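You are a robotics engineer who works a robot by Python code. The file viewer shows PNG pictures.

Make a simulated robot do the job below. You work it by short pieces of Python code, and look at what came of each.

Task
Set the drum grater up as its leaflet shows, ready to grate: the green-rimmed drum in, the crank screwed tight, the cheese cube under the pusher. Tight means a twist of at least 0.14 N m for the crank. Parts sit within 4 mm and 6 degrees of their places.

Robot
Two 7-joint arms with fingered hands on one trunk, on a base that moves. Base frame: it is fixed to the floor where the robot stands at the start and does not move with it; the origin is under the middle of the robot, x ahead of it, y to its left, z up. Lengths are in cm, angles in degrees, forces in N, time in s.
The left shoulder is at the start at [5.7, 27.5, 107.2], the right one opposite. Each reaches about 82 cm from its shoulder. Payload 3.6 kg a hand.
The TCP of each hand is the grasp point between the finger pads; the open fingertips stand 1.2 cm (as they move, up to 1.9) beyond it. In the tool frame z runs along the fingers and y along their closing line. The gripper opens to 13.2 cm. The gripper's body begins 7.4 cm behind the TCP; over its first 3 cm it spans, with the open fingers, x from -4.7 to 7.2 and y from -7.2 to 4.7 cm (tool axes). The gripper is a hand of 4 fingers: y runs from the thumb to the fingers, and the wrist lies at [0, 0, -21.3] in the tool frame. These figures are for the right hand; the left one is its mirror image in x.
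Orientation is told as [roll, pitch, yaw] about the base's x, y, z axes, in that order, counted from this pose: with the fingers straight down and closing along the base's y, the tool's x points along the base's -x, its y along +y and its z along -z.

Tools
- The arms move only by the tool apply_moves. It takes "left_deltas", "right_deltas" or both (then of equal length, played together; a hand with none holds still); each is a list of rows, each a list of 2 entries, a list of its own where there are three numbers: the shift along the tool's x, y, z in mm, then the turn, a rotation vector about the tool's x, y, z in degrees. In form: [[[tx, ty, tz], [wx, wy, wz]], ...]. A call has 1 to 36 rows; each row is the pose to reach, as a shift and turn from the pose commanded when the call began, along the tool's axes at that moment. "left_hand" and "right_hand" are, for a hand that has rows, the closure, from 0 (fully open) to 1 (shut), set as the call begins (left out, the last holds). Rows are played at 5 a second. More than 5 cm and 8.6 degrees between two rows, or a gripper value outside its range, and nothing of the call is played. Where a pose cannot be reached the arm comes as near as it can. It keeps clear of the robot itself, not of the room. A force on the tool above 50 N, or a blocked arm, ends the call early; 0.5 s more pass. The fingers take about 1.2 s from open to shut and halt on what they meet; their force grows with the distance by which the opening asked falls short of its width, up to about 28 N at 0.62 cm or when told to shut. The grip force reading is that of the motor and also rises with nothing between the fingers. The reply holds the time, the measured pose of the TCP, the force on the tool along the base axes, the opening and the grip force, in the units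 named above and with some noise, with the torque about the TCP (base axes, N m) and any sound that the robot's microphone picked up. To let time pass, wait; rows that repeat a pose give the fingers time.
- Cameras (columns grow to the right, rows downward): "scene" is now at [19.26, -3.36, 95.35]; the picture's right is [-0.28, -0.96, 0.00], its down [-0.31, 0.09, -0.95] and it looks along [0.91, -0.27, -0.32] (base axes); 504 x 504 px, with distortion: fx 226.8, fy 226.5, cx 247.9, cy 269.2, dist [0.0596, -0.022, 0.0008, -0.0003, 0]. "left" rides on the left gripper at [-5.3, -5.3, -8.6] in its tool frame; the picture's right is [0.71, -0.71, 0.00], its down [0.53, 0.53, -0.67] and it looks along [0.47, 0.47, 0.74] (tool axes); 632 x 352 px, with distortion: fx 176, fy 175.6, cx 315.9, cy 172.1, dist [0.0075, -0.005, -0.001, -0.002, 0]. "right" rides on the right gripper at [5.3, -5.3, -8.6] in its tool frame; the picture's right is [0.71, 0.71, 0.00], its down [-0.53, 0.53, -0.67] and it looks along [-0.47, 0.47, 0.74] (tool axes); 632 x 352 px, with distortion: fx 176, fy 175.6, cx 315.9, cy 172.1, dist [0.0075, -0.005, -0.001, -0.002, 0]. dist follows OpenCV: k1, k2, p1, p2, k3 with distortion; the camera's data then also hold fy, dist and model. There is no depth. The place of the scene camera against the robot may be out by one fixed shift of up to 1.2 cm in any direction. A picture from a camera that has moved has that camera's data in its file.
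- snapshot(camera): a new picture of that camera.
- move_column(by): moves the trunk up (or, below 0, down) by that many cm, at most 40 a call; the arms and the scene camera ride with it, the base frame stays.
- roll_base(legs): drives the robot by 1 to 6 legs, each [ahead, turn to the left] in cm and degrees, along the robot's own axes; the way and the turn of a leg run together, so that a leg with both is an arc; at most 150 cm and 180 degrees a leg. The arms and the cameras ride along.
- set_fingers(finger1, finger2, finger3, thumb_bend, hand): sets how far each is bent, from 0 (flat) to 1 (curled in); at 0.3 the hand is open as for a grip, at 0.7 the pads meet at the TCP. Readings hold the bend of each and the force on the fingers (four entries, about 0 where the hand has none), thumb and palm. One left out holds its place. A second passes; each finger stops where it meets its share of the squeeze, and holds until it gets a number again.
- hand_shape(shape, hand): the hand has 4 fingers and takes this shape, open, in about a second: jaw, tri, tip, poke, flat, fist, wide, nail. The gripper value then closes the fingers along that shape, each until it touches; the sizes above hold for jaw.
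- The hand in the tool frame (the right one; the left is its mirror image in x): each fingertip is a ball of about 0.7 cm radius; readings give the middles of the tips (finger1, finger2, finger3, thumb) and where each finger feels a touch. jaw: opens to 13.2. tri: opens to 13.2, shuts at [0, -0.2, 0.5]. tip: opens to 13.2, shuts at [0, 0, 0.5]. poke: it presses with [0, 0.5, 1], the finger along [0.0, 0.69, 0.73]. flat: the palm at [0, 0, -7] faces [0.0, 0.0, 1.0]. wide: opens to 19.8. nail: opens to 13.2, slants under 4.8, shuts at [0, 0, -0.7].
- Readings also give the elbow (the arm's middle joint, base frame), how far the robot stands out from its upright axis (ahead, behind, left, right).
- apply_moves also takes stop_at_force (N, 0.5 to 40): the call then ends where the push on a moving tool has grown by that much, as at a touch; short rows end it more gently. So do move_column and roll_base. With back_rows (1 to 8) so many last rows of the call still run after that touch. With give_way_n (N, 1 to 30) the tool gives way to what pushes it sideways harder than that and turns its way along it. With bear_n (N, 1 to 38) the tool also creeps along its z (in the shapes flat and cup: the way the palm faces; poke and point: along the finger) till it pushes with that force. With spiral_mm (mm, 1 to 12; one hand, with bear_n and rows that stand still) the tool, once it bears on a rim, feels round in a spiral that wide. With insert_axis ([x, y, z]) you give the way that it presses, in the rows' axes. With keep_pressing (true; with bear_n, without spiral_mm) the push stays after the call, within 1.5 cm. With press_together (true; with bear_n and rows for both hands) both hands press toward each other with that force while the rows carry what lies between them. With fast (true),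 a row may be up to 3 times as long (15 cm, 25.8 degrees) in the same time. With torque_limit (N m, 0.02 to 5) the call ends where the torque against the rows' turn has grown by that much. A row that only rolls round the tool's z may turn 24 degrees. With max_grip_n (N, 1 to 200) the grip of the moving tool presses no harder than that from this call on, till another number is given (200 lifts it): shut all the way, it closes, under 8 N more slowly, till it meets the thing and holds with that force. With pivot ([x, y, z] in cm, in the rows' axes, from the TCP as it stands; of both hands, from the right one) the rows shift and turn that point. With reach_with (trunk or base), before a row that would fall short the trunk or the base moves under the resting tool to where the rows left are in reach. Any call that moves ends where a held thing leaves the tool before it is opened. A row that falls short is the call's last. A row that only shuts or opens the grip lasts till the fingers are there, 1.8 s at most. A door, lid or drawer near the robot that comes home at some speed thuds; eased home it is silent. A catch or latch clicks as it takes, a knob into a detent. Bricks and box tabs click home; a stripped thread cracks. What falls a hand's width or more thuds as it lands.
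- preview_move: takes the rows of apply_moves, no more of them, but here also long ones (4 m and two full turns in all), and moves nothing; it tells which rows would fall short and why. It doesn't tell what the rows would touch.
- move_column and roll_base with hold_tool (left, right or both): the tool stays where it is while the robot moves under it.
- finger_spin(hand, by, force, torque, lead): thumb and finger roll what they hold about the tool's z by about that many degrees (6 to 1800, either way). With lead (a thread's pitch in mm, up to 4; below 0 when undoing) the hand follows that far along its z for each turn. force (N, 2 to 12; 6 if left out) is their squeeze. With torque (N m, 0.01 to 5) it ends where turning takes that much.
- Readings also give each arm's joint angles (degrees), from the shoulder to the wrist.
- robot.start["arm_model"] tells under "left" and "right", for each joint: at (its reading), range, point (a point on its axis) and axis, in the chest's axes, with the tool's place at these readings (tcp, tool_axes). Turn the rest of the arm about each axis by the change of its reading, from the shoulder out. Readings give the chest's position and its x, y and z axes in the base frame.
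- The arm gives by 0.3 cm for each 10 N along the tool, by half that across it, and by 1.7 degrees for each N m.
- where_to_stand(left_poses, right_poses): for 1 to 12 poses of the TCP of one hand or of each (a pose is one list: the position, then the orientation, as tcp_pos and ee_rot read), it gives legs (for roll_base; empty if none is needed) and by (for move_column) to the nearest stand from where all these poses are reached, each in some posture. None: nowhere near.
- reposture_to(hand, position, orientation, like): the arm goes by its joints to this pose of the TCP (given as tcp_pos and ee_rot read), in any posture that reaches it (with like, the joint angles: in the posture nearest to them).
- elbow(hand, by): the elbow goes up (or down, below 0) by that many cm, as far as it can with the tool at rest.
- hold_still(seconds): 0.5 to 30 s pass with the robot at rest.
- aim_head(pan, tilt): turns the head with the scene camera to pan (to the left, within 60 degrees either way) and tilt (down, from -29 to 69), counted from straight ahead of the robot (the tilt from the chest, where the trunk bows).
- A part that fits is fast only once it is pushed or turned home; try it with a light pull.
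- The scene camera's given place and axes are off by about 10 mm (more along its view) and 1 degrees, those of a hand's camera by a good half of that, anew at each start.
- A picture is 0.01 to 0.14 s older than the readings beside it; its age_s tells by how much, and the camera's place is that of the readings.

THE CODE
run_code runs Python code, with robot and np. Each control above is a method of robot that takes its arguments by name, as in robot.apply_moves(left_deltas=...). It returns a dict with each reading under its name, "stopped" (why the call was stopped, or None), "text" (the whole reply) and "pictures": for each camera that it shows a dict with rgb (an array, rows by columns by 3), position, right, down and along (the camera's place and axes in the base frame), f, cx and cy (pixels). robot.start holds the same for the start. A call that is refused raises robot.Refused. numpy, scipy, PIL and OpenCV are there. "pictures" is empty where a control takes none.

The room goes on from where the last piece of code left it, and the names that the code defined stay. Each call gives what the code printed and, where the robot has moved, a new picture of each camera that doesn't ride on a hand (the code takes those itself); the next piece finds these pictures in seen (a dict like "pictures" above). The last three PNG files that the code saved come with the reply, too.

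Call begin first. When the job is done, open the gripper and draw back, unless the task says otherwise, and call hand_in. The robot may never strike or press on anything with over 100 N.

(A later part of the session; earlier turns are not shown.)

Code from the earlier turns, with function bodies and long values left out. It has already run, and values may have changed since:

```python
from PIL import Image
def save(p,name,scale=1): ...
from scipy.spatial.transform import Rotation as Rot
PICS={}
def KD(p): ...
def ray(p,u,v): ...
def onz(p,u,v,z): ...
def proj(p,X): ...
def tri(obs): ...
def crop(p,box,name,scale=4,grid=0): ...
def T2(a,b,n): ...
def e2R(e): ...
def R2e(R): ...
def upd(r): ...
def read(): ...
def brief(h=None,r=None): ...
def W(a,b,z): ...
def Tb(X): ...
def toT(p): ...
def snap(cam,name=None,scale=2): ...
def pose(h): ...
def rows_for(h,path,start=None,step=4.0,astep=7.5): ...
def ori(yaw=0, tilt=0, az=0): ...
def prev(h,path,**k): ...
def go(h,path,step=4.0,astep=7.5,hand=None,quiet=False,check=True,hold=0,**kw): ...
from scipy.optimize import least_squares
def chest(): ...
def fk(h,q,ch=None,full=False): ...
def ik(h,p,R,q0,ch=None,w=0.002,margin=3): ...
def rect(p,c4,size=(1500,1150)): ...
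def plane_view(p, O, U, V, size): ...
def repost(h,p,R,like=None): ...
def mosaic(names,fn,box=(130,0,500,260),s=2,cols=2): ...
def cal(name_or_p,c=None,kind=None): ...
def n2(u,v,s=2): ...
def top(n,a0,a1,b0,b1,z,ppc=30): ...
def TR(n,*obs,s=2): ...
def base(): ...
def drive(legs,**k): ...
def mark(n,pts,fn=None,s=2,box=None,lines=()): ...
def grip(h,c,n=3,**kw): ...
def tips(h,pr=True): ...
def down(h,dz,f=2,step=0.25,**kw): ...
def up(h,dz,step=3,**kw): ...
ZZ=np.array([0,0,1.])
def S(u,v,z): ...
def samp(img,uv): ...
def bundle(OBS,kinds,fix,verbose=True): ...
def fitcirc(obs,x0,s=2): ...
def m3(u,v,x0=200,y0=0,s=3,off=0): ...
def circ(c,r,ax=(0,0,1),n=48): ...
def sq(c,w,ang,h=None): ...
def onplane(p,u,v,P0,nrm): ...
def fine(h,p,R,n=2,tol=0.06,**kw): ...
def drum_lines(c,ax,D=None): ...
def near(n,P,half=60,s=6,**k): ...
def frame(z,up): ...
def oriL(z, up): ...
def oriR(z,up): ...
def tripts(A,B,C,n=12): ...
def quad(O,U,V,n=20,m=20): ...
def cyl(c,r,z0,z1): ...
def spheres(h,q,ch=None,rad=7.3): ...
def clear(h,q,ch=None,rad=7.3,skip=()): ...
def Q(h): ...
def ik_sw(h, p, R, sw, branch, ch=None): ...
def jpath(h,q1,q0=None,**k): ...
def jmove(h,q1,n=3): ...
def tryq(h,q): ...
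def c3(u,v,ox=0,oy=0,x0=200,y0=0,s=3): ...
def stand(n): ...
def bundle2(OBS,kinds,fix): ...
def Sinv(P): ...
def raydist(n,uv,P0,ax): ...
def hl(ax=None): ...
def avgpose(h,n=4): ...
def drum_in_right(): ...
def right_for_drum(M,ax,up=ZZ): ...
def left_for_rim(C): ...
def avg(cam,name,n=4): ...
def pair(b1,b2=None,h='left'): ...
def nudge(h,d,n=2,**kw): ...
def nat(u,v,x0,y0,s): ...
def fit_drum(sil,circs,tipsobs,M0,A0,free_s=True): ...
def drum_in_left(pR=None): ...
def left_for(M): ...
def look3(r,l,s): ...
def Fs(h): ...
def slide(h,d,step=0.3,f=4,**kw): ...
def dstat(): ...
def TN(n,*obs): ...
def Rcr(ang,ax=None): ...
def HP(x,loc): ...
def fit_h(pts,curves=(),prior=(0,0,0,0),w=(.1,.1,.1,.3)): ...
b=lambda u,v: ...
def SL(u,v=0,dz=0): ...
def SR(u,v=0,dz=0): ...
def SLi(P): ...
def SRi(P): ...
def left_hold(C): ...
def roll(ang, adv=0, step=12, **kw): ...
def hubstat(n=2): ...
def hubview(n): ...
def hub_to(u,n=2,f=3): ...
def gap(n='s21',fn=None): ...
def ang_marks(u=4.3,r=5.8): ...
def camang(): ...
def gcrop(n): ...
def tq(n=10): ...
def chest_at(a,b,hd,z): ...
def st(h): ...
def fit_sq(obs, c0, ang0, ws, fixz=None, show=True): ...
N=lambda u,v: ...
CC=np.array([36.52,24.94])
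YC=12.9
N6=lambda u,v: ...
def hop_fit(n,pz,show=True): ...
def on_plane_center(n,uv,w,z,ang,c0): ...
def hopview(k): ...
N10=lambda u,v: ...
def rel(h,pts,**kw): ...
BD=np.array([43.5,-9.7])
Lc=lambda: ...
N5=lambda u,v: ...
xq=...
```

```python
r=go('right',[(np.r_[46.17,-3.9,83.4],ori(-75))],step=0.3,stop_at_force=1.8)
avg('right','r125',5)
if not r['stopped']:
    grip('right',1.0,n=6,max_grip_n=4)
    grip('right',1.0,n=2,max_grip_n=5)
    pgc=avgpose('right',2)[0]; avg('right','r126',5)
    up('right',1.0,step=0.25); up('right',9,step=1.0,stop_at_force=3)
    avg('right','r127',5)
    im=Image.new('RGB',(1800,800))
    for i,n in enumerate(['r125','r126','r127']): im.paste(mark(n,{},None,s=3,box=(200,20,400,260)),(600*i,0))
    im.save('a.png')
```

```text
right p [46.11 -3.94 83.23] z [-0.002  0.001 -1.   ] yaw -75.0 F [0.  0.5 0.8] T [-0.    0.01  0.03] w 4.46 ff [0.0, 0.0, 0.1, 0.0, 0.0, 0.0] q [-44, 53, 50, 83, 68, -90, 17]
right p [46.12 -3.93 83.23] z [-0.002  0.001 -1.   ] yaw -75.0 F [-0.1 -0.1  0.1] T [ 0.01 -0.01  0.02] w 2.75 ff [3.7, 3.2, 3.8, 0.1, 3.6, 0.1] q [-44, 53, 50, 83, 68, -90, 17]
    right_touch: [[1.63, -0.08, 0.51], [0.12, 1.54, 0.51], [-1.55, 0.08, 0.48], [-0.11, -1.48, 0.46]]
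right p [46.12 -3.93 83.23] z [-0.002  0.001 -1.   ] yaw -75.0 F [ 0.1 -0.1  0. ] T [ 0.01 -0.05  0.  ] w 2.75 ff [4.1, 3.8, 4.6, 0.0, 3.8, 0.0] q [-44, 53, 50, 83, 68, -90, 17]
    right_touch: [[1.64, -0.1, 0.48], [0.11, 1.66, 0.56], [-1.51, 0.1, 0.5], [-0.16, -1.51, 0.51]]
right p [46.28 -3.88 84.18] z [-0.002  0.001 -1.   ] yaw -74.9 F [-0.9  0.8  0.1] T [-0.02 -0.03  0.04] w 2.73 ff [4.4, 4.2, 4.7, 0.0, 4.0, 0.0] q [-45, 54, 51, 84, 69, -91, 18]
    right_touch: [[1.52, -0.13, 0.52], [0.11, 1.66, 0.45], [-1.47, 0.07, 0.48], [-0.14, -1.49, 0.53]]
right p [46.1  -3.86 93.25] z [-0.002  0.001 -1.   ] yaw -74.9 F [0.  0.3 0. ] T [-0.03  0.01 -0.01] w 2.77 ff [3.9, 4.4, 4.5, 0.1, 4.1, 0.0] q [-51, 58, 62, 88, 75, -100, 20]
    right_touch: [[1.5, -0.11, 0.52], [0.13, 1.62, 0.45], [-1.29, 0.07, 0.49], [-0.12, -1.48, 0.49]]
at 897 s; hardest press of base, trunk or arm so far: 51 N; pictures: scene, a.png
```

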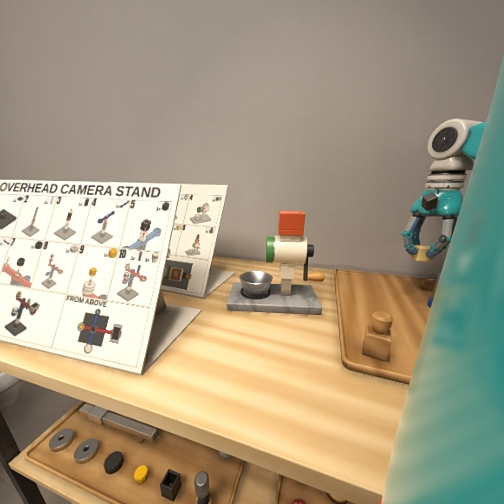

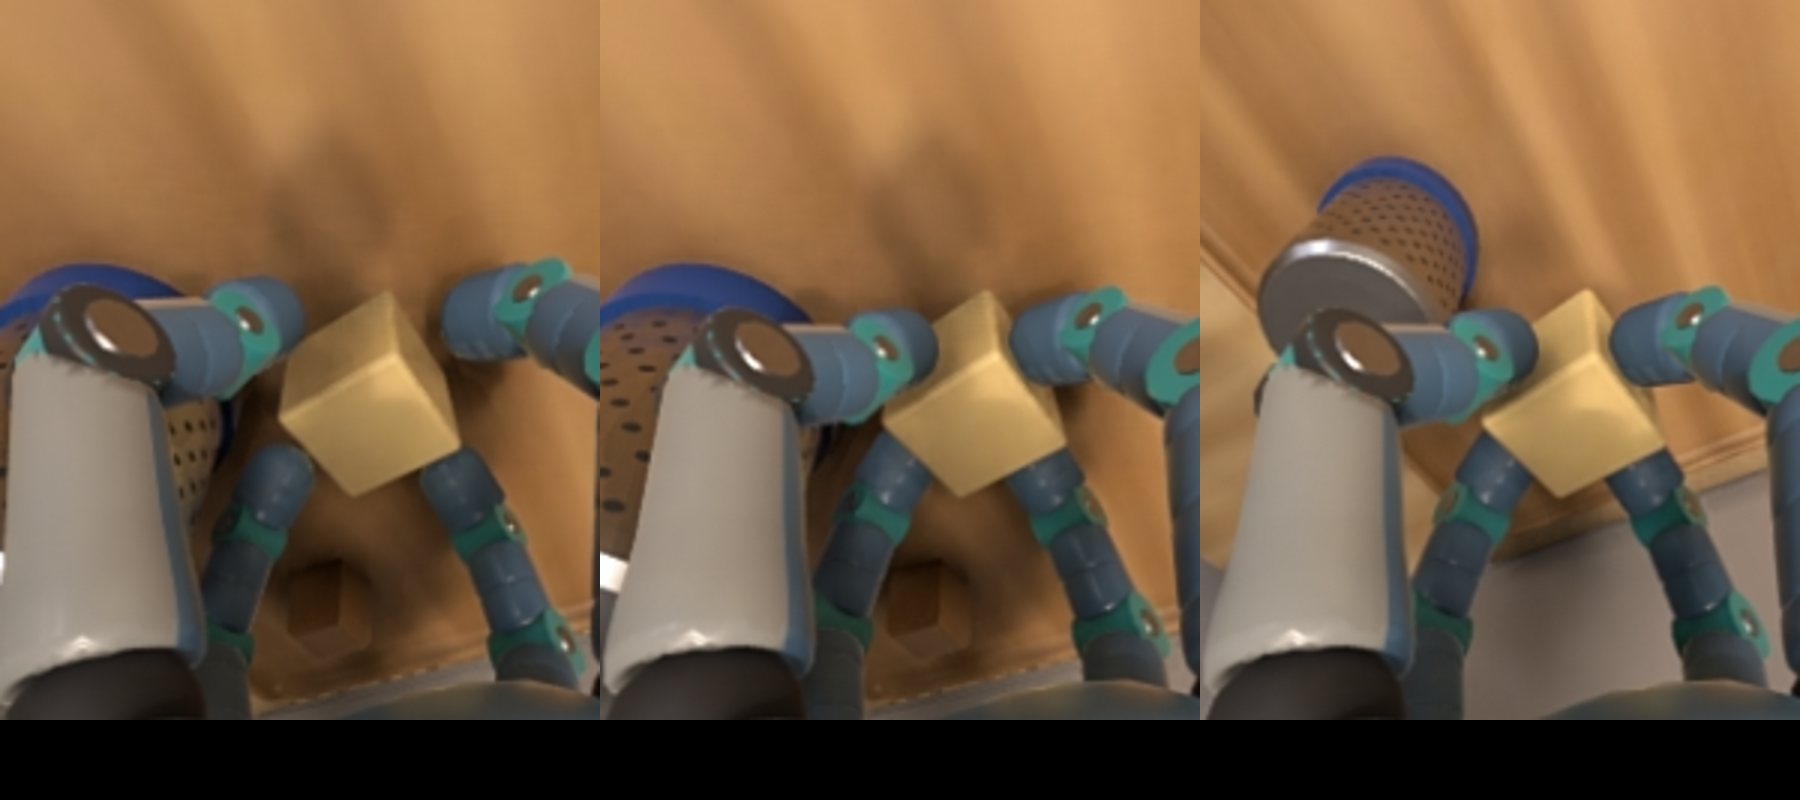

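```python
N3=lambda u,v:np.array(nat(u-1200,v,200,20,3))
CQ=[N3(*q) for q in [(1483,422),(1592,354),(1665,446),(1561,498)]]; CQb=N3(1587,289)
def cube_fit(n,pz,c0,a0):
    return fit_sq([(n,q,0,0) for q in CQ]+[(n,CQb,0,-2.97)],[*c0,pz+0.49],a0,[2.97],fixz=True)
p,R=pose('right'); x=cube_fit('r127',p[2],p[:2],4); print(p, x[:2]-p[:2]); dy=x[3]-(-74.9+90); print('cube yaw - hand yaw',dy)
YQ=YC-dy
go('right',[(np.array([46,-3,100.]),ori(-75)),(np.array([43,10,108.]),ori(-25)),(np.r_[36.55,24.95,108.5],ori(YQ))],step=2.5)
fine('right',np.r_[36.55,24.95,106],ori(YQ),n=1)
avg('right','r128',6); avg('scene','s128',6)
mark('r128',{},'a.png',s=6,box=(240,40,400,220),lines=[sq([36.62,24.95,101.27],5.05,YC)])
mark('s128',{},'b.png',s=12,box=(262,175,322,245))
```

```text
c [46.13 -3.72 93.74] ang 6.8 w [2.8] rms 0.35
[46.09908295 -3.85759961 93.25      ] [0.03352306 0.1425711 ]
cube yaw - hand yaw -8.288141926161154
right p [ 36.43  24.85 108.43] z [ 0.001  0.002 -1.   ] yaw 21.3 F [ 0.2 -0.  -1.1] T [ 0.01 -0.04  0.02] w 2.69 ff [4.1, 4.5, 4.3, 0.0, 4.3, 0.0] q [-41, 100, 54, 96, 103, -100, -30]
    right_touch: [[1.63, -0.13, 0.51], [0.18, 1.51, 0.47], [-1.52, 0.14, 0.55], [-0.08, -1.5, 0.55]]
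right p [ 36.55  24.95 106.14] z [ 0.001  0.002 -1.   ] yaw 21.2 F [-0.1  0.2 -0.1] T [-0.    0.01  0.  ] w 2.65 ff [3.9, 4.4, 4.0, 0.1, 4.3, 0.0] q [-46, 100, 53, 98, 103, -96, -30]
    right_touch: [[1.67, -0.17, 0.46], [0.08, 1.64, 0.52], [-1.48, 0.1, 0.52], [-0.09, -1.51, 0.49]]
at 902 s; hardest press of base, trunk or arm so far: 51 N; pictures: scene, a.png, b.png
```

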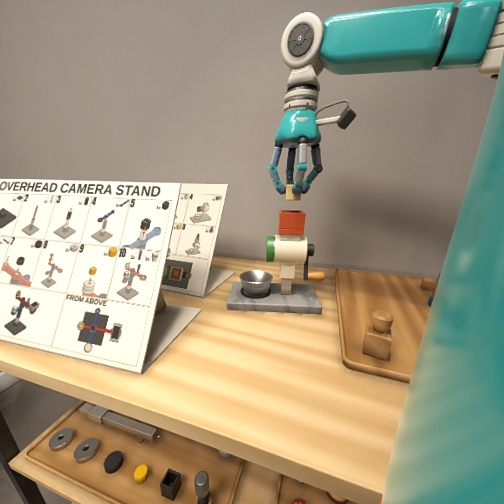

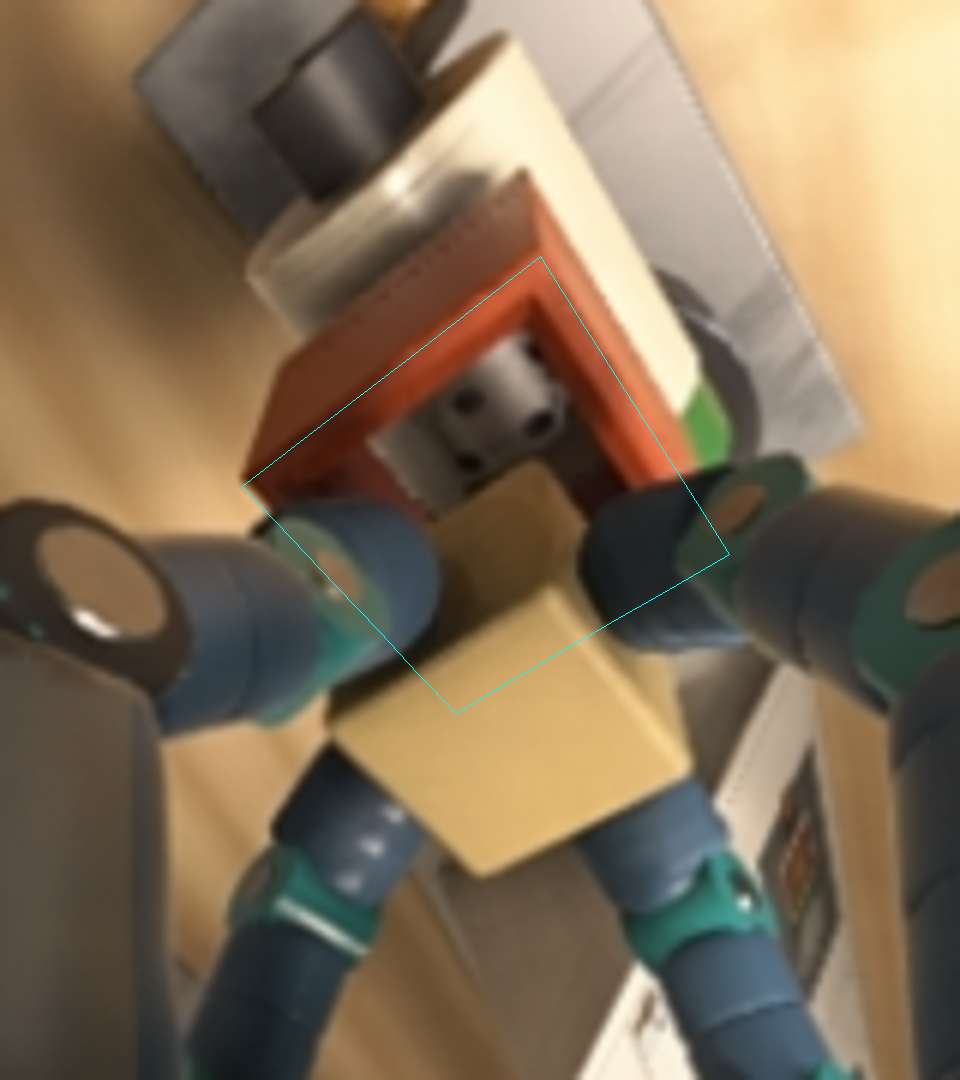

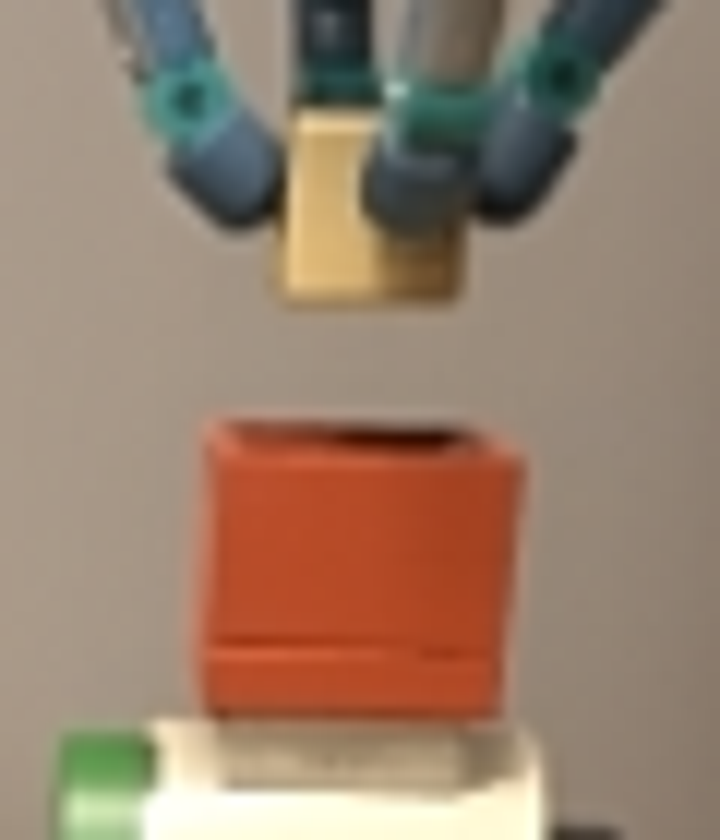

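```python
p,R=pose('right')
CQ=[N6(*q) for q in [(326,724),(553,588),(692,772),(482,880)]]; CQb=N6(537,458)
x=cube_fit('r128',p[2],p[:2],YC)
print('hopper',on_plane_center('r128',N6(541,256),5.05,101.27,YC,CC),on_plane_center('r128',N6(241,483),5.05,101.27,YC,CC), 'TCP',p)
hc=(on_plane_center('r128',N6(541,256),5.05,101.27,YC,CC)+on_plane_center('r128',N6(241,483),5.05,101.27,YC,CC))/2
d0=np.r_[0.5*(hc[:2]-x[:2])+0.5*(hc[:2]-p[:2]),0]; print(d0)
r=rel('right',[d0]+[d0-ZZ*0.25*i for i in range(1,9)]+[d0-ZZ*(2+0.13*i) for i in range(1,11)],stop_at_force=1.8)
avg('right','r129',6); avg('scene','s129',6)
mark('r129',{},'a.png',s=6,box=(240,40,400,220))
mark('s129',{},'b.png',s=12,box=(262,175,322,245))
```

```text
c [ 36.44  24.85 106.63] ang 12.2 w [2.81] rms 0.38
hopper [ 36.61  24.94 101.27] [ 36.61  24.89 101.27] TCP [ 36.55442943  24.95335819 106.14      ]
[0.11278507 0.01557245 0.        ]
right p [ 36.69  24.91 102.85] z [ 0.003 -0.007 -1.   ] yaw 21.3 F [-0.4 -0.5 -0.3] T [0.01 0.   0.02] w 2.67 ff [3.9, 4.2, 3.9, 0.0, 4.4, 0.0] q [-43, 99, 45, 99, 101, -91, -30]
    right_touch: [[1.63, -0.1, 0.53], [0.12, 1.67, 0.53], [-1.46, 0.09, 0.55], [-0.15, -1.54, 0.48]]
at 907 s; hardest press of base, trunk or arm so far: 51 N; pictures: scene, a.png, b.png
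```

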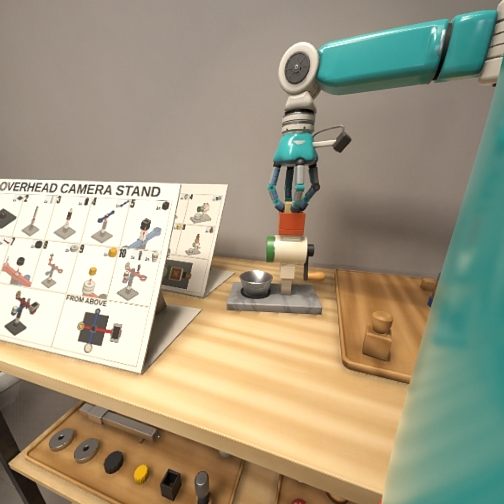

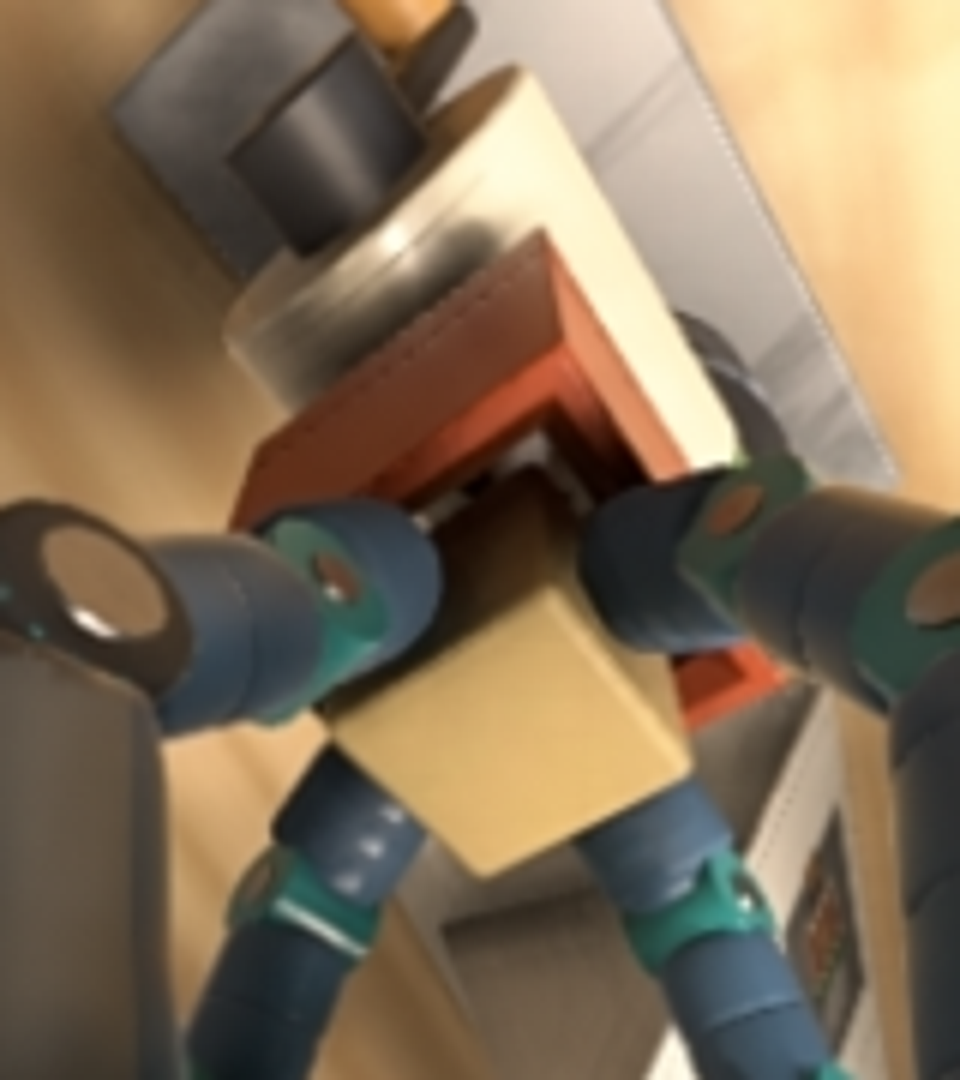

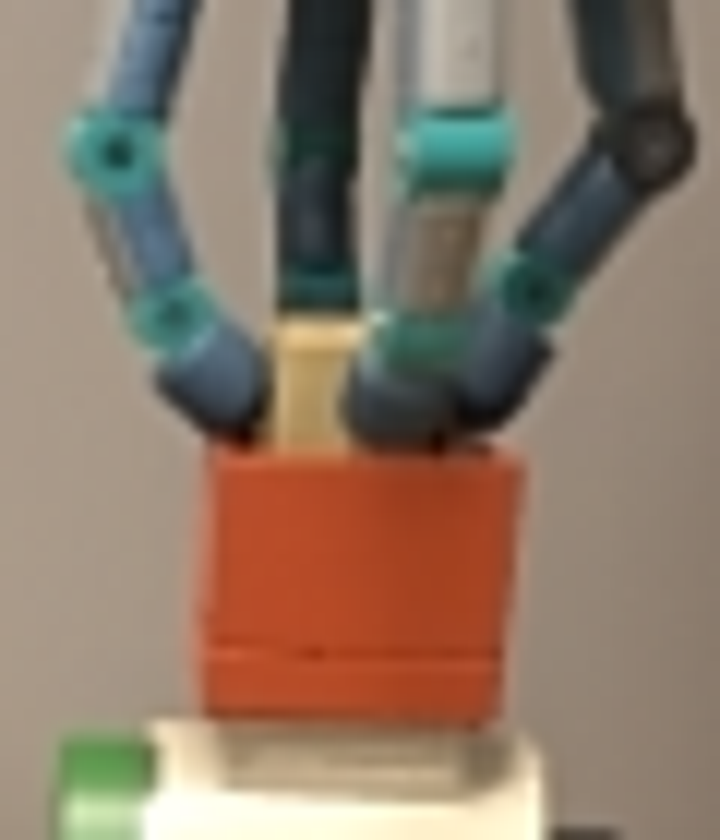

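```python
r=grip('right',0.68,n=5); print([l for l in r['text'].split('\n') if not l.startswith('left') and not l.startswith('right')])
up('right',2.5,step=0.6)
grip('right',0.45,n=3)
p,R=pose('right')
# put the camera nearer the hopper's axis for a look down the shaft
go('right',[(np.r_[36.6+2.6,24.95+4.0,107.5],ori(YC))],step=1.5)
avg('right','r130',6); avg('scene','s130',6)
mark('r130',{},'a.png',s=7,box=(250,0,390,150))
mark('s130',{},'b.png',s=8,box=(220,185,340,320))
```

```text
right p [ 36.69  24.92 102.87] z [ 0.003 -0.007 -1.   ] yaw 21.3 F [-0.   0.1 -0.2] T [0.02 0.03 0.01] w 4.13 ff [0.0, 0.0, 0.0, 0.0, 0.0, 0.0] q [-43, 99, 45, 99, 101, -91, -30]
['time: 908.5', 'trunk travel left (down, up): [-44.1, 23.5]', 'robot x, y, heading: [24.83, 1.04, 60.9]', 'stands out: [58.4, 25.6, 51.7, 66.3]', 'chest position: [25.28, 1.74, 116.48]', 'chest axes: [[0.4873, 0.8729, -0.0237], [-0.8732, 0.4874, 0.0], [0.0116, 0.0207, 0.9997]]', 'head pan, tilt: [-60.0, 20.0]', 'hardest press of base, trunk or arm so far: 51 N', 'stops so far: 1']
right p [ 36.65  24.88 105.28] z [ 0.004 -0.006 -1.   ] yaw 21.3 F [ 0.  -0.4 -0.7] T [ 0.04  0.   -0.02] w 4.13 ff [0.0, 0.0, 0.1, 0.1, 0.0, 0.0] q [-41, 99, 48, 98, 102, -95, -30]
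right p [ 36.64  24.87 105.24] z [ 0.003 -0.007 -1.   ] yaw 21.3 F [-0.1 -0.   0.2] T [0.   0.02 0.01] w 7.22 ff [0.0, 0.0, 0.0, 0.1, 0.0, 0.0] q [-41, 99, 48, 98, 102, -95, -30]
right p [ 39.2   29.   107.73] z [-0.001  0.003 -1.   ] yaw 12.8 F [-0.1 -0.2  0.2] T [ 0.   -0.01  0.03] w 7.22 ff [0.0, 0.0, 0.0, 0.0, 0.1, 0.1] q [-42, 111, 42, 84, 110, -90, -28]
at 912 s; hardest press of base, trunk or arm so far: 51 N; pictures: scene, a.png, b.png
```

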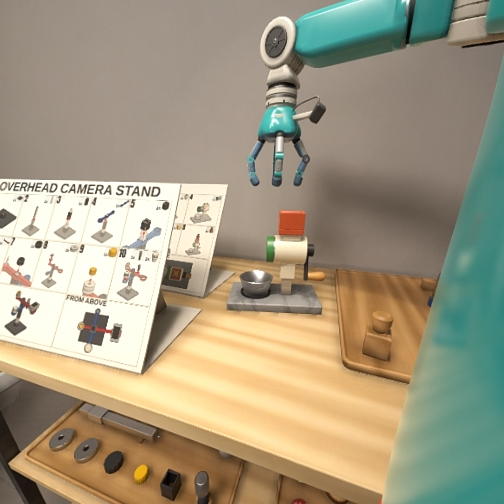

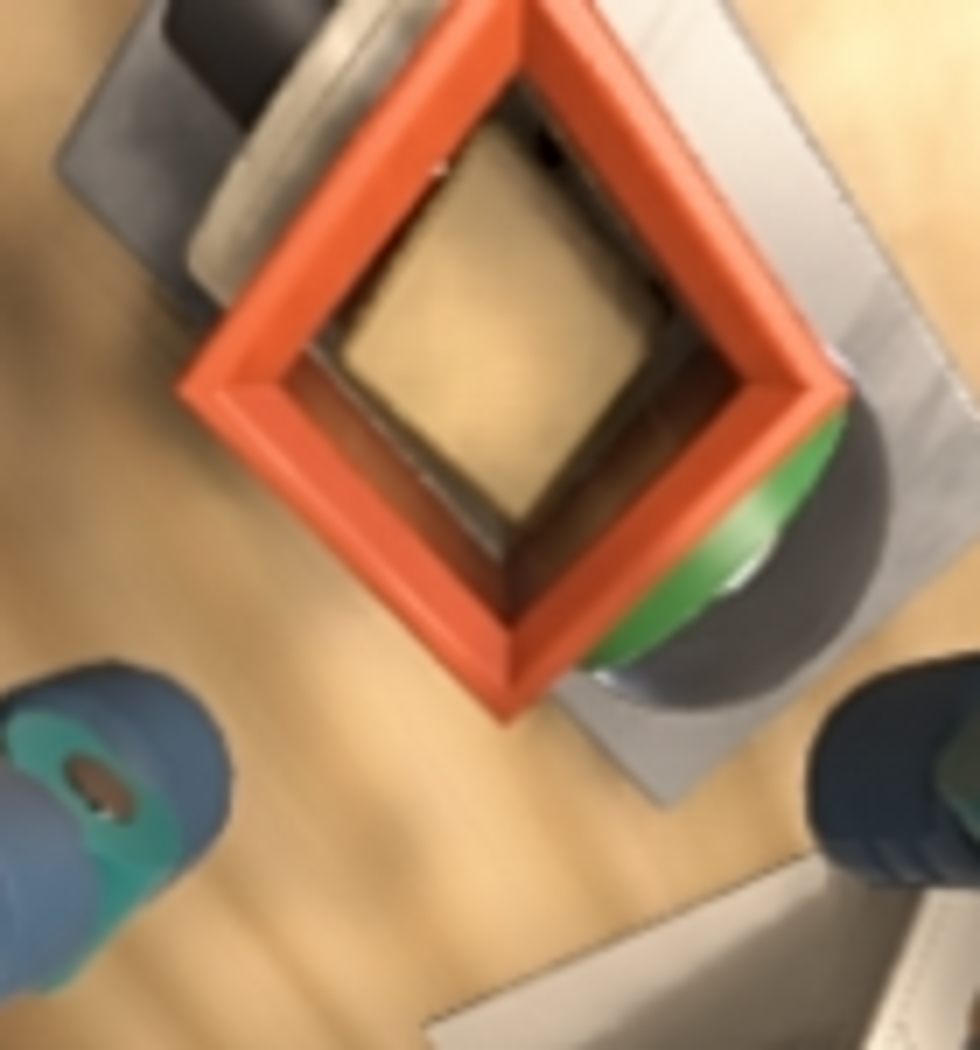

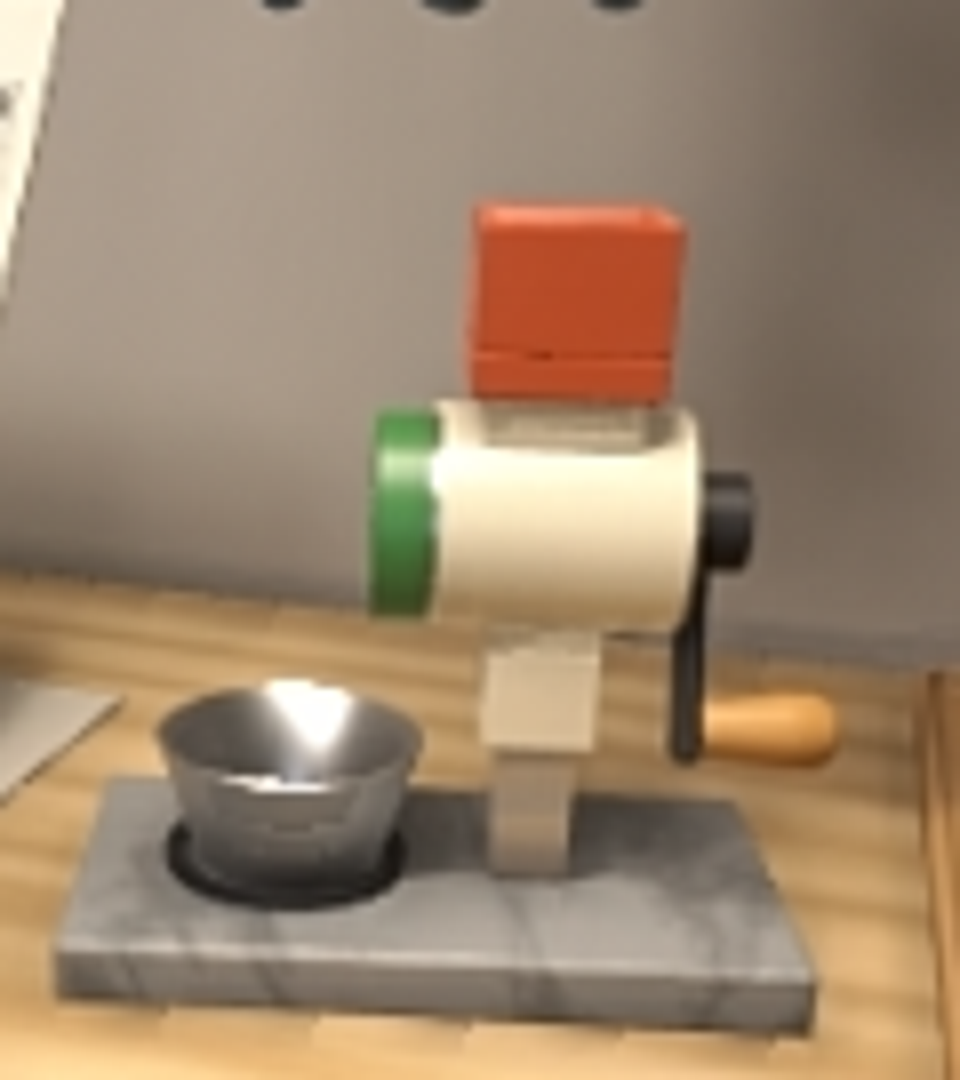

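```python
N7=lambda u,v:np.array(nat(u,v,250,0,7))
xh2=fit_sq([('r130',N7(*q),0,0) for q in [(173,389),(852,390),(507,727)]],[*CC,101.27],YC,[5.05],fixz=True)
xc2=fit_sq([('r130',N7(*q),0,0) for q in [(341,356),(492,114),(650,340),(517,529)]],[*CC,98.5],YC,[2.95],fixz=True)
go('right',[(np.r_[36.6+4.6,24.95-2.9,107.5],ori(YC-90))],step=1.5)
avg('right','r131',8)
mark('r131',{},'a.png',s=7,box=(250,0,390,150))
```

```text
c [ 36.61  24.88 101.27] ang 12.9 w [5.08] rms 0.10
c [36.67 24.81 98.5 ] ang 16.3 w [2.84] rms 1.06
right p [ 41.13  22.22 107.29] z [ 0.002  0.    -1.   ] yaw -77.2 F [-0.4  0.3 -0.9] T [-0.01  0.01 -0.02] w 7.22 ff [0.0, 0.0, 0.1, 0.1, 0.1, 0.0] q [-41, 97, 52, 89, 99, -101, 59]
at 915 s; hardest press of base, trunk or arm so far: 51 N; pictures: scene, a.png
```

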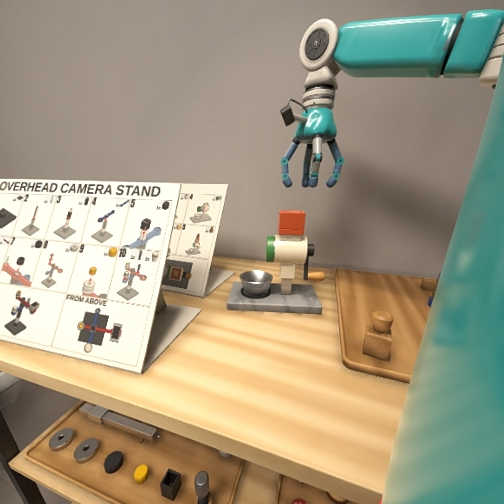

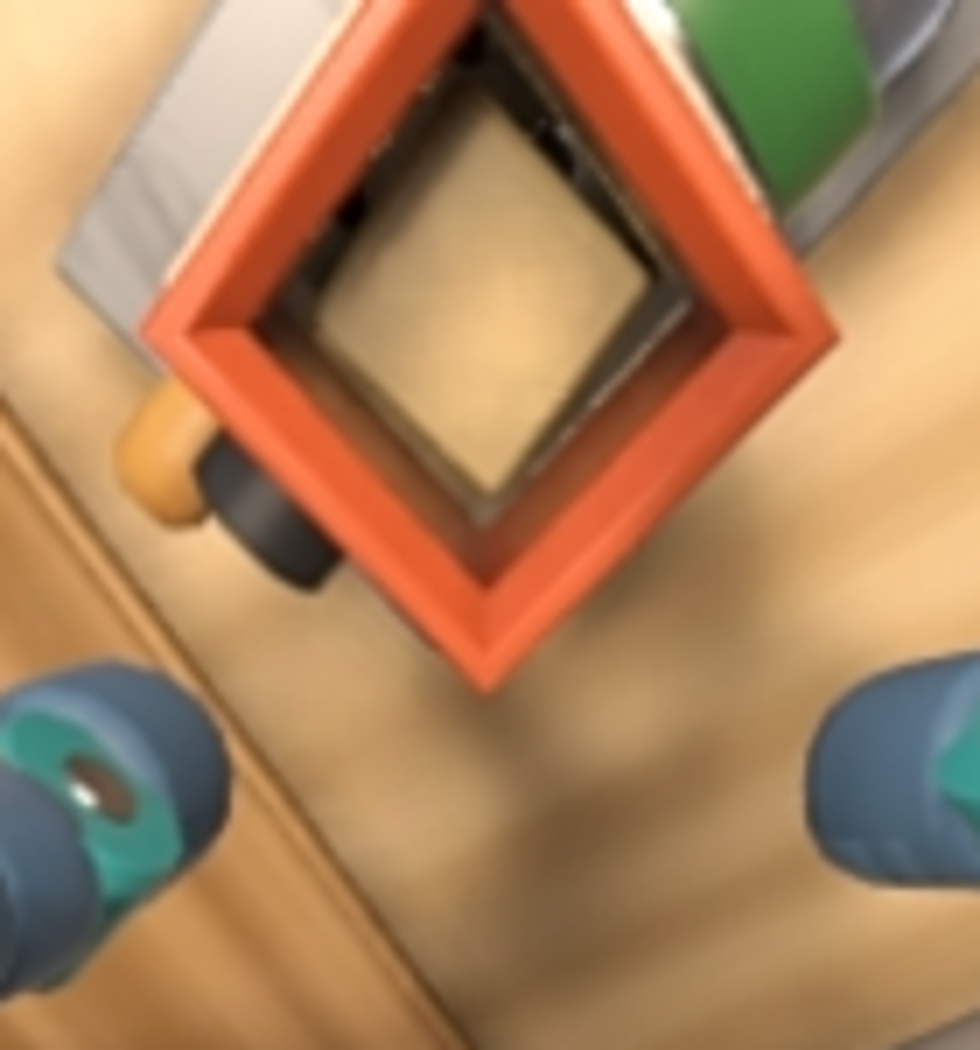

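```python
xh3=fit_sq([('r131',N7(*q),0,0) for q in [(136,331),(843,335),(486,698)]],[*CC,101.27],YC,[5.05],fixz=True)
xc3=fit_sq([('r131',N7(*q),0,0) for q in [(312,322),(476,80),(657,281),(490,499)]],[*CC,98.5],YC,[2.95],fixz=True)
from scipy.ndimage import map_coordinates
def edge_pts(n,cs,ch=0,half=2.5):
    im=PICS[n]['rgb']; g=im[...,0]*.4+im[...,1]*.6; out=[]
    cen=np.mean(cs,0)
    for i in range(4):
        a,b=cs[i],cs[(i+1)%4]; t=(b-a)/np.linalg.norm(b-a); nn=np.array([t[1],-t[0]]); 
        if nn@((a+b)/2-cen)<0: nn=-nn
        E=[]
        for s in np.linspace(.15,.85,14):
            q=a+(b-a)*s; ds=np.linspace(-half,half,51); P=q+ds[:,None]*nn
            v=map_coordinates(g,[P[:,1],P[:,0]],order=3); dv=-np.gradient(v); k=np.argmax(dv); E.append(P[k])
        out.append(np.array(E))
    return out
OBS={'r130':edge_pts('r130',np.array([N7(*q) for q in [(341,356),(492,114),(650,340),(517,529)]])),'r131':edge_pts('r131',np.array([N7(*q) for q in [(312,322),(476,80),(657,281),(490,499)]]))}
OFF={'r130':np.r_[xh2[:2],0],'r131':np.r_[xh3[:2],0]}
def cor(x,n):
    Rm=Rot.from_euler('z',YC,degrees=True).as_matrix()@Rot.from_rotvec(np.radians(x[3:6])).as_matrix()
    return OFF[n]+x[:3]+np.array([[1,1,0],[1,-1,0],[-1,-1,0],[-1,1,0]])*x[6]/2@Rm.T
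def fres(x):
    r=[]
    for n,Es in OBS.items():
        c=proj(cal(n),cor(x,n))
        for E in Es:
            best=None
            for i in range(4):
                a,b=c[i],c[(i+1)%4]; t=(b-a)/np.linalg.norm(b-a); d=(E-a)@np.array([t[1],-t[0]])
                if best is None or np.abs(d).mean()<np.abs(best).mean(): best=d
            r+=list(best)
    return np.array(r)
o=least_squares(fres,np.array([0,0,98.5,0,0,3,2.9])); print(o.x.round(2),np.sqrt(np.mean(o.fun**2)))
im=Image.new('RGB',(1960,1050))
for i,n in enumerate(OBS): 
    c=cor(o.x,n); im.paste(mark(n,{},None,s=7,box=(250,0,390,150),lines=[np.r_[c,c[:1]]]),(980*i,0))
im.save('a.png')
```

```text
c [ 36.55  24.84 101.27] ang 12.8 w [5.1] rms 0.14
c [36.58 24.78 98.5 ] ang 17.4 w [2.86] rms 0.59
[ 0.1  -0.07 98.35  6.88 18.65  1.9   2.95] 1.0434265539376602
at 915 s; hardest press of base, trunk or arm so far: 51 N; pictures: a.png
```

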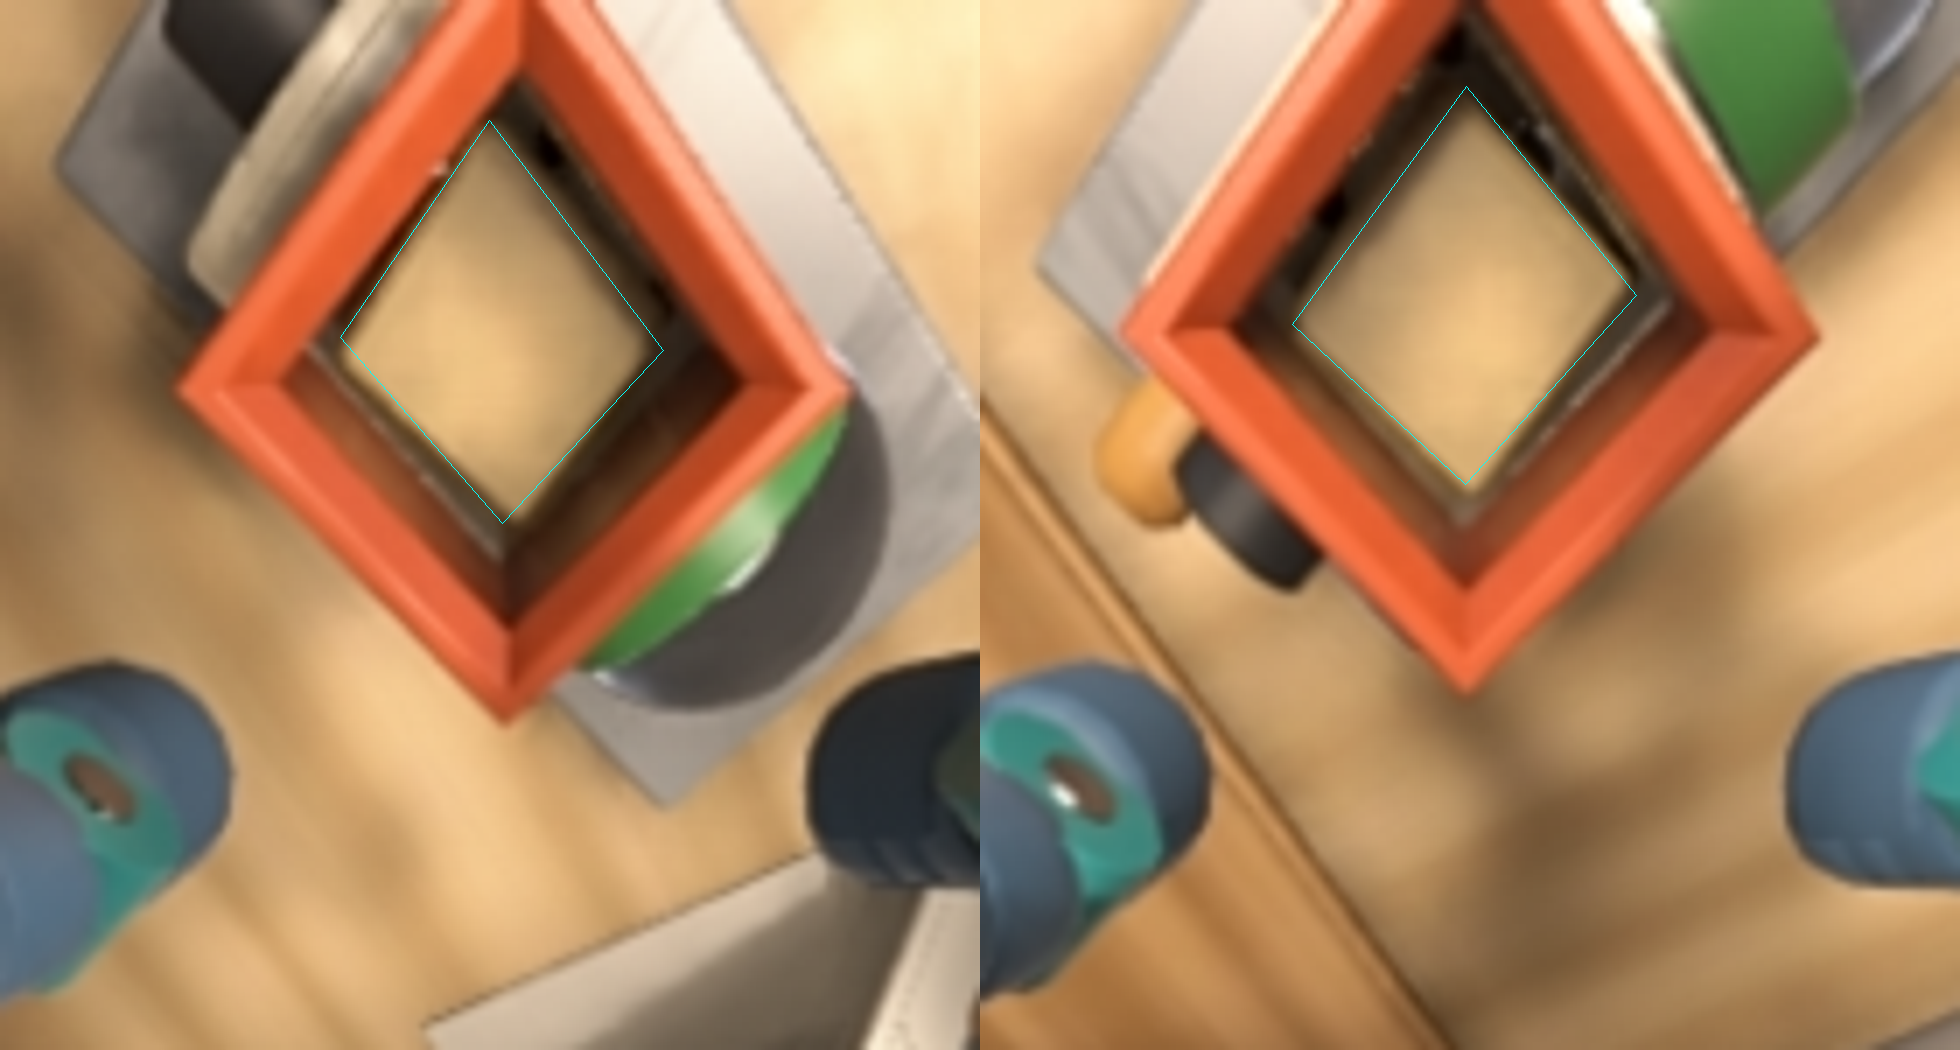

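```python
e1=np.array([np.cos(np.radians(YC)),np.sin(np.radians(YC)),0]); e2=np.array([-e1[1],e1[0],0])
def rect(n,z,c,hw=2.4,px=800,gam=0.6):
    g=np.linspace(-hw,hw,px); X,Y=np.meshgrid(g,g)
    P=np.r_[c[:2],z]+(-Y)[...,None]*e1+(-X)[...,None]*e2
    uv=proj(cal(n),P.reshape(-1,3)); im=PICS[n]['rgb']
    o=np.stack([map_coordinates(im[...,k],[uv[:,1],uv[:,0]],order=3,mode='nearest') for k in range(3)],1).reshape(px,px,3)
    I=Image.fromarray((255*(np.clip(o,0,255)/255)**gam).astype(np.uint8))
    from PIL import ImageDraw
    d=ImageDraw.Draw(I); f=lambda t:(t+hw)/(2*hw)*px
    for w in (1.775,1.485): d.rectangle([f(-w),f(-w),f(w),f(w)],outline=(0,255,255))
    return I
im=Image.new('RGB',(1600,800))
for i,n in enumerate(OBS):
    im.paste(rect(n,98.45,OFF[n]),(800*i,0))
    for E in OBS[n]:
        P=np.array([onz(cal(n),*q,98.45) for q in E])-OFF[n]; L=np.stack([P@e1,P@e2],1); m=L.mean(0); _,_,vt=np.linalg.svd(L-m); a=np.degrees(np.arctan2(vt[0,1],vt[0,0])); print(n,m.round(2),'ang %.1f'%((a+45)%90-45))
im.save('a.png')
```

```text
r130 [ 0.03 -1.56] ang 4.7
r130 [-1.28 -0.29] ang -8.2
r130 [-0.04  1.38] ang 5.2
r130 [1.4  0.04] ang 6.6
r131 [-1.35 -0.12] ang -8.0
r131 [-0.13  1.37] ang 5.6
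r131 [1.38 0.09] ang 6.2
r131 [ 0.06 -1.53] ang 4.1
at 915 s; hardest press of base, trunk or arm so far: 51 N; pictures: a.png
```

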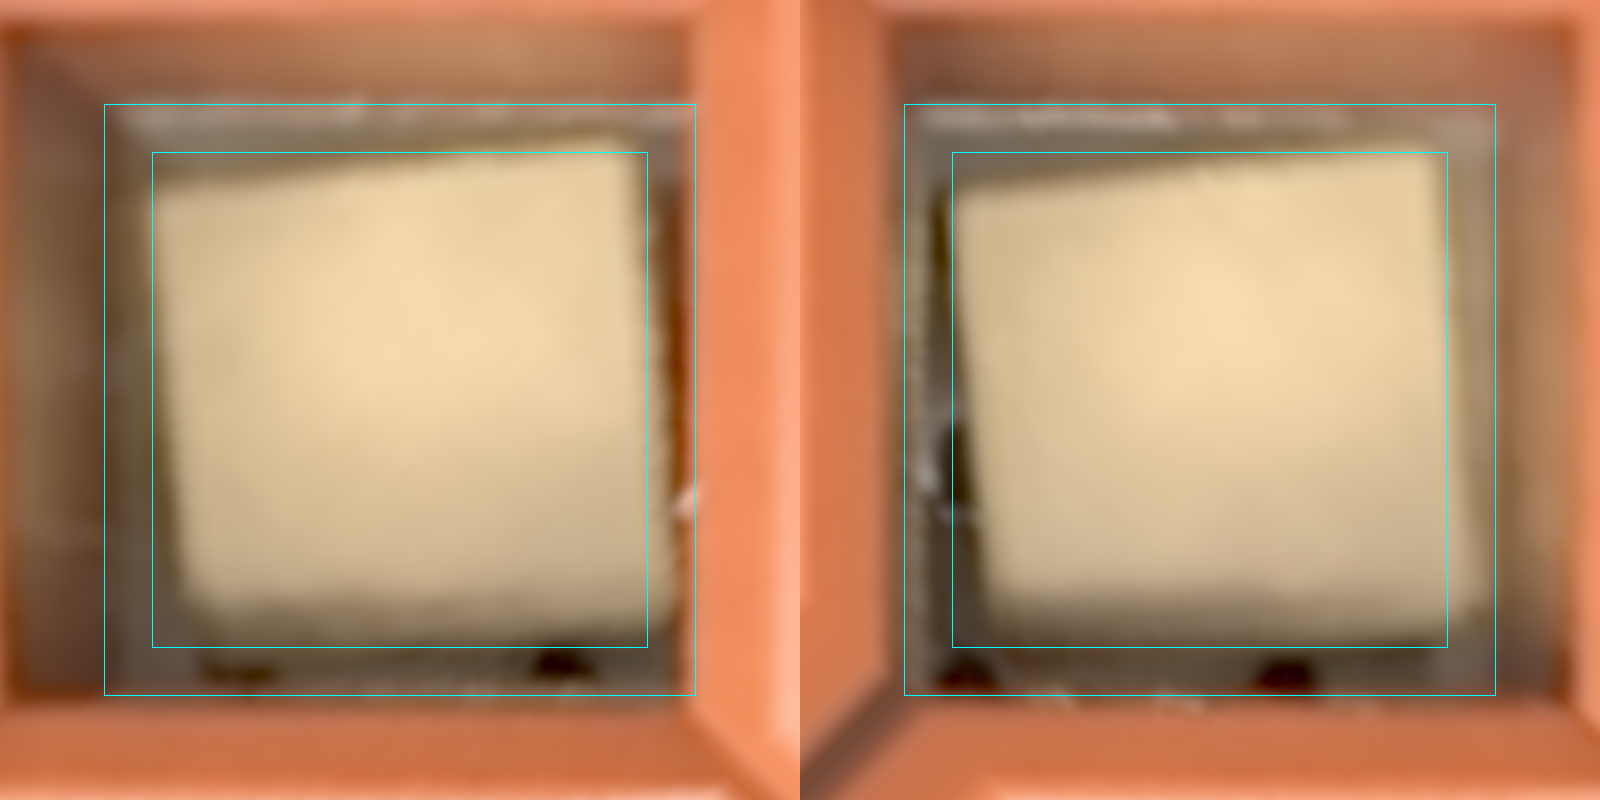

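```python
r=upd(robot.move_column(by=12)); print(r['stopped'],chest()[0]); st('right'); st('left')
path=[(np.array([33,11,110.]),ori(-50)),(np.array([22,8,96.]),ori(-30))]
print(robot.preview_move(right_deltas=rows_for('right',path+[(np.array([22,8,86.]),ori(-30))],step=3))['text'])
```

```text
None [-28.02986363   8.54617718 128.16      ]
right p [ 41.25  22.15 119.57] z [ 0.001  0.002 -1.   ] yaw -77.0 F [-0.4 -0.1  0.4] T [-0.01 -0.01  0.01] w 7.22 ff [0.1, 0.0, 0.1, 0.1, 0.0, 0.0] q [-11, 88, 36, 90, 88, -115, 60]
left p [-39.46  66.76 143.28] z [-0.114  0.921  0.373] yaw 88.8 F [-0.6 -0.8  1. ] T [-0.08 -0.    0.01] w 4.56 ff [0.0, 0.0, 0.1, 0.2, 0.1, 0.1] q [54, 25, -23, 121, 144, 81, -28]
every row is in reach
right fingertips at the last pose, as now bent (base frame): [[69.9, -10.7, 85.3], [75.9, -10.8, 85.3], [75.7, -16.9, 85.3], [69.6, -16.7, 85.3]]
at 917 s; hardest press of base, trunk or arm so far: 51 N; pictures: scene
```

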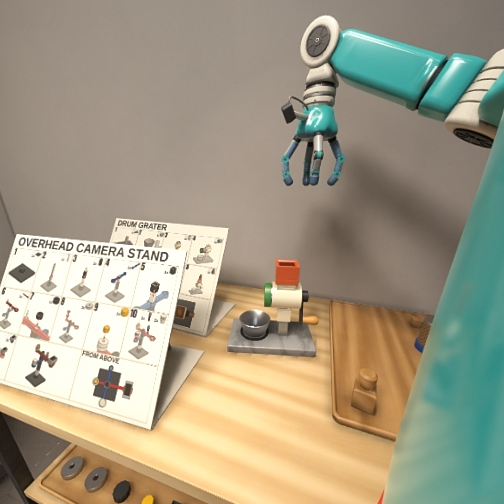

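```python
go('right',path,step=3); print(Q('left'))
fine('right',np.array([22,8,93.]),ori(-30),n=1)
avg('right','r132',6); avg('scene','s132',6)
mark('r132',{'top':(22,8,87.8)},'a.png',s=6,box=(240,30,400,210),lines=[sq([22,8,80.75],3.3,15)])
mark('s132',{'top':(22,8,87.8)},'b.png',s=10,box=(325,340,405,430))
```

```text
right p [21.93  7.86 95.83] z [-0.002 -0.003 -1.   ] yaw -30.2 F [-0.2 -0.4  1. ] T [-0.01 -0.    0.  ] w 7.22 ff [0.1, 0.2, 0.0, 0.1, 0.1, 0.1] q [-54, 51, 32, 140, 62, -90, 26]
[ 53.2  25.4 -23.1 121.4 143.4  80.7 -27.5]
right p [22.03  7.99 92.98] z [-0.    -0.004 -1.   ] yaw -29.8 F [ 0.  -0.4  0.2] T [ 0.03 -0.    0.  ] w 7.22 ff [0.0, 0.0, 0.0, 0.1, 0.1, 0.1] q [-52, 50, 26, 137, 57, -87, 25]
at 922 s; hardest press of base, trunk or arm so far: 51 N; pictures: scene, a.png, b.png
```

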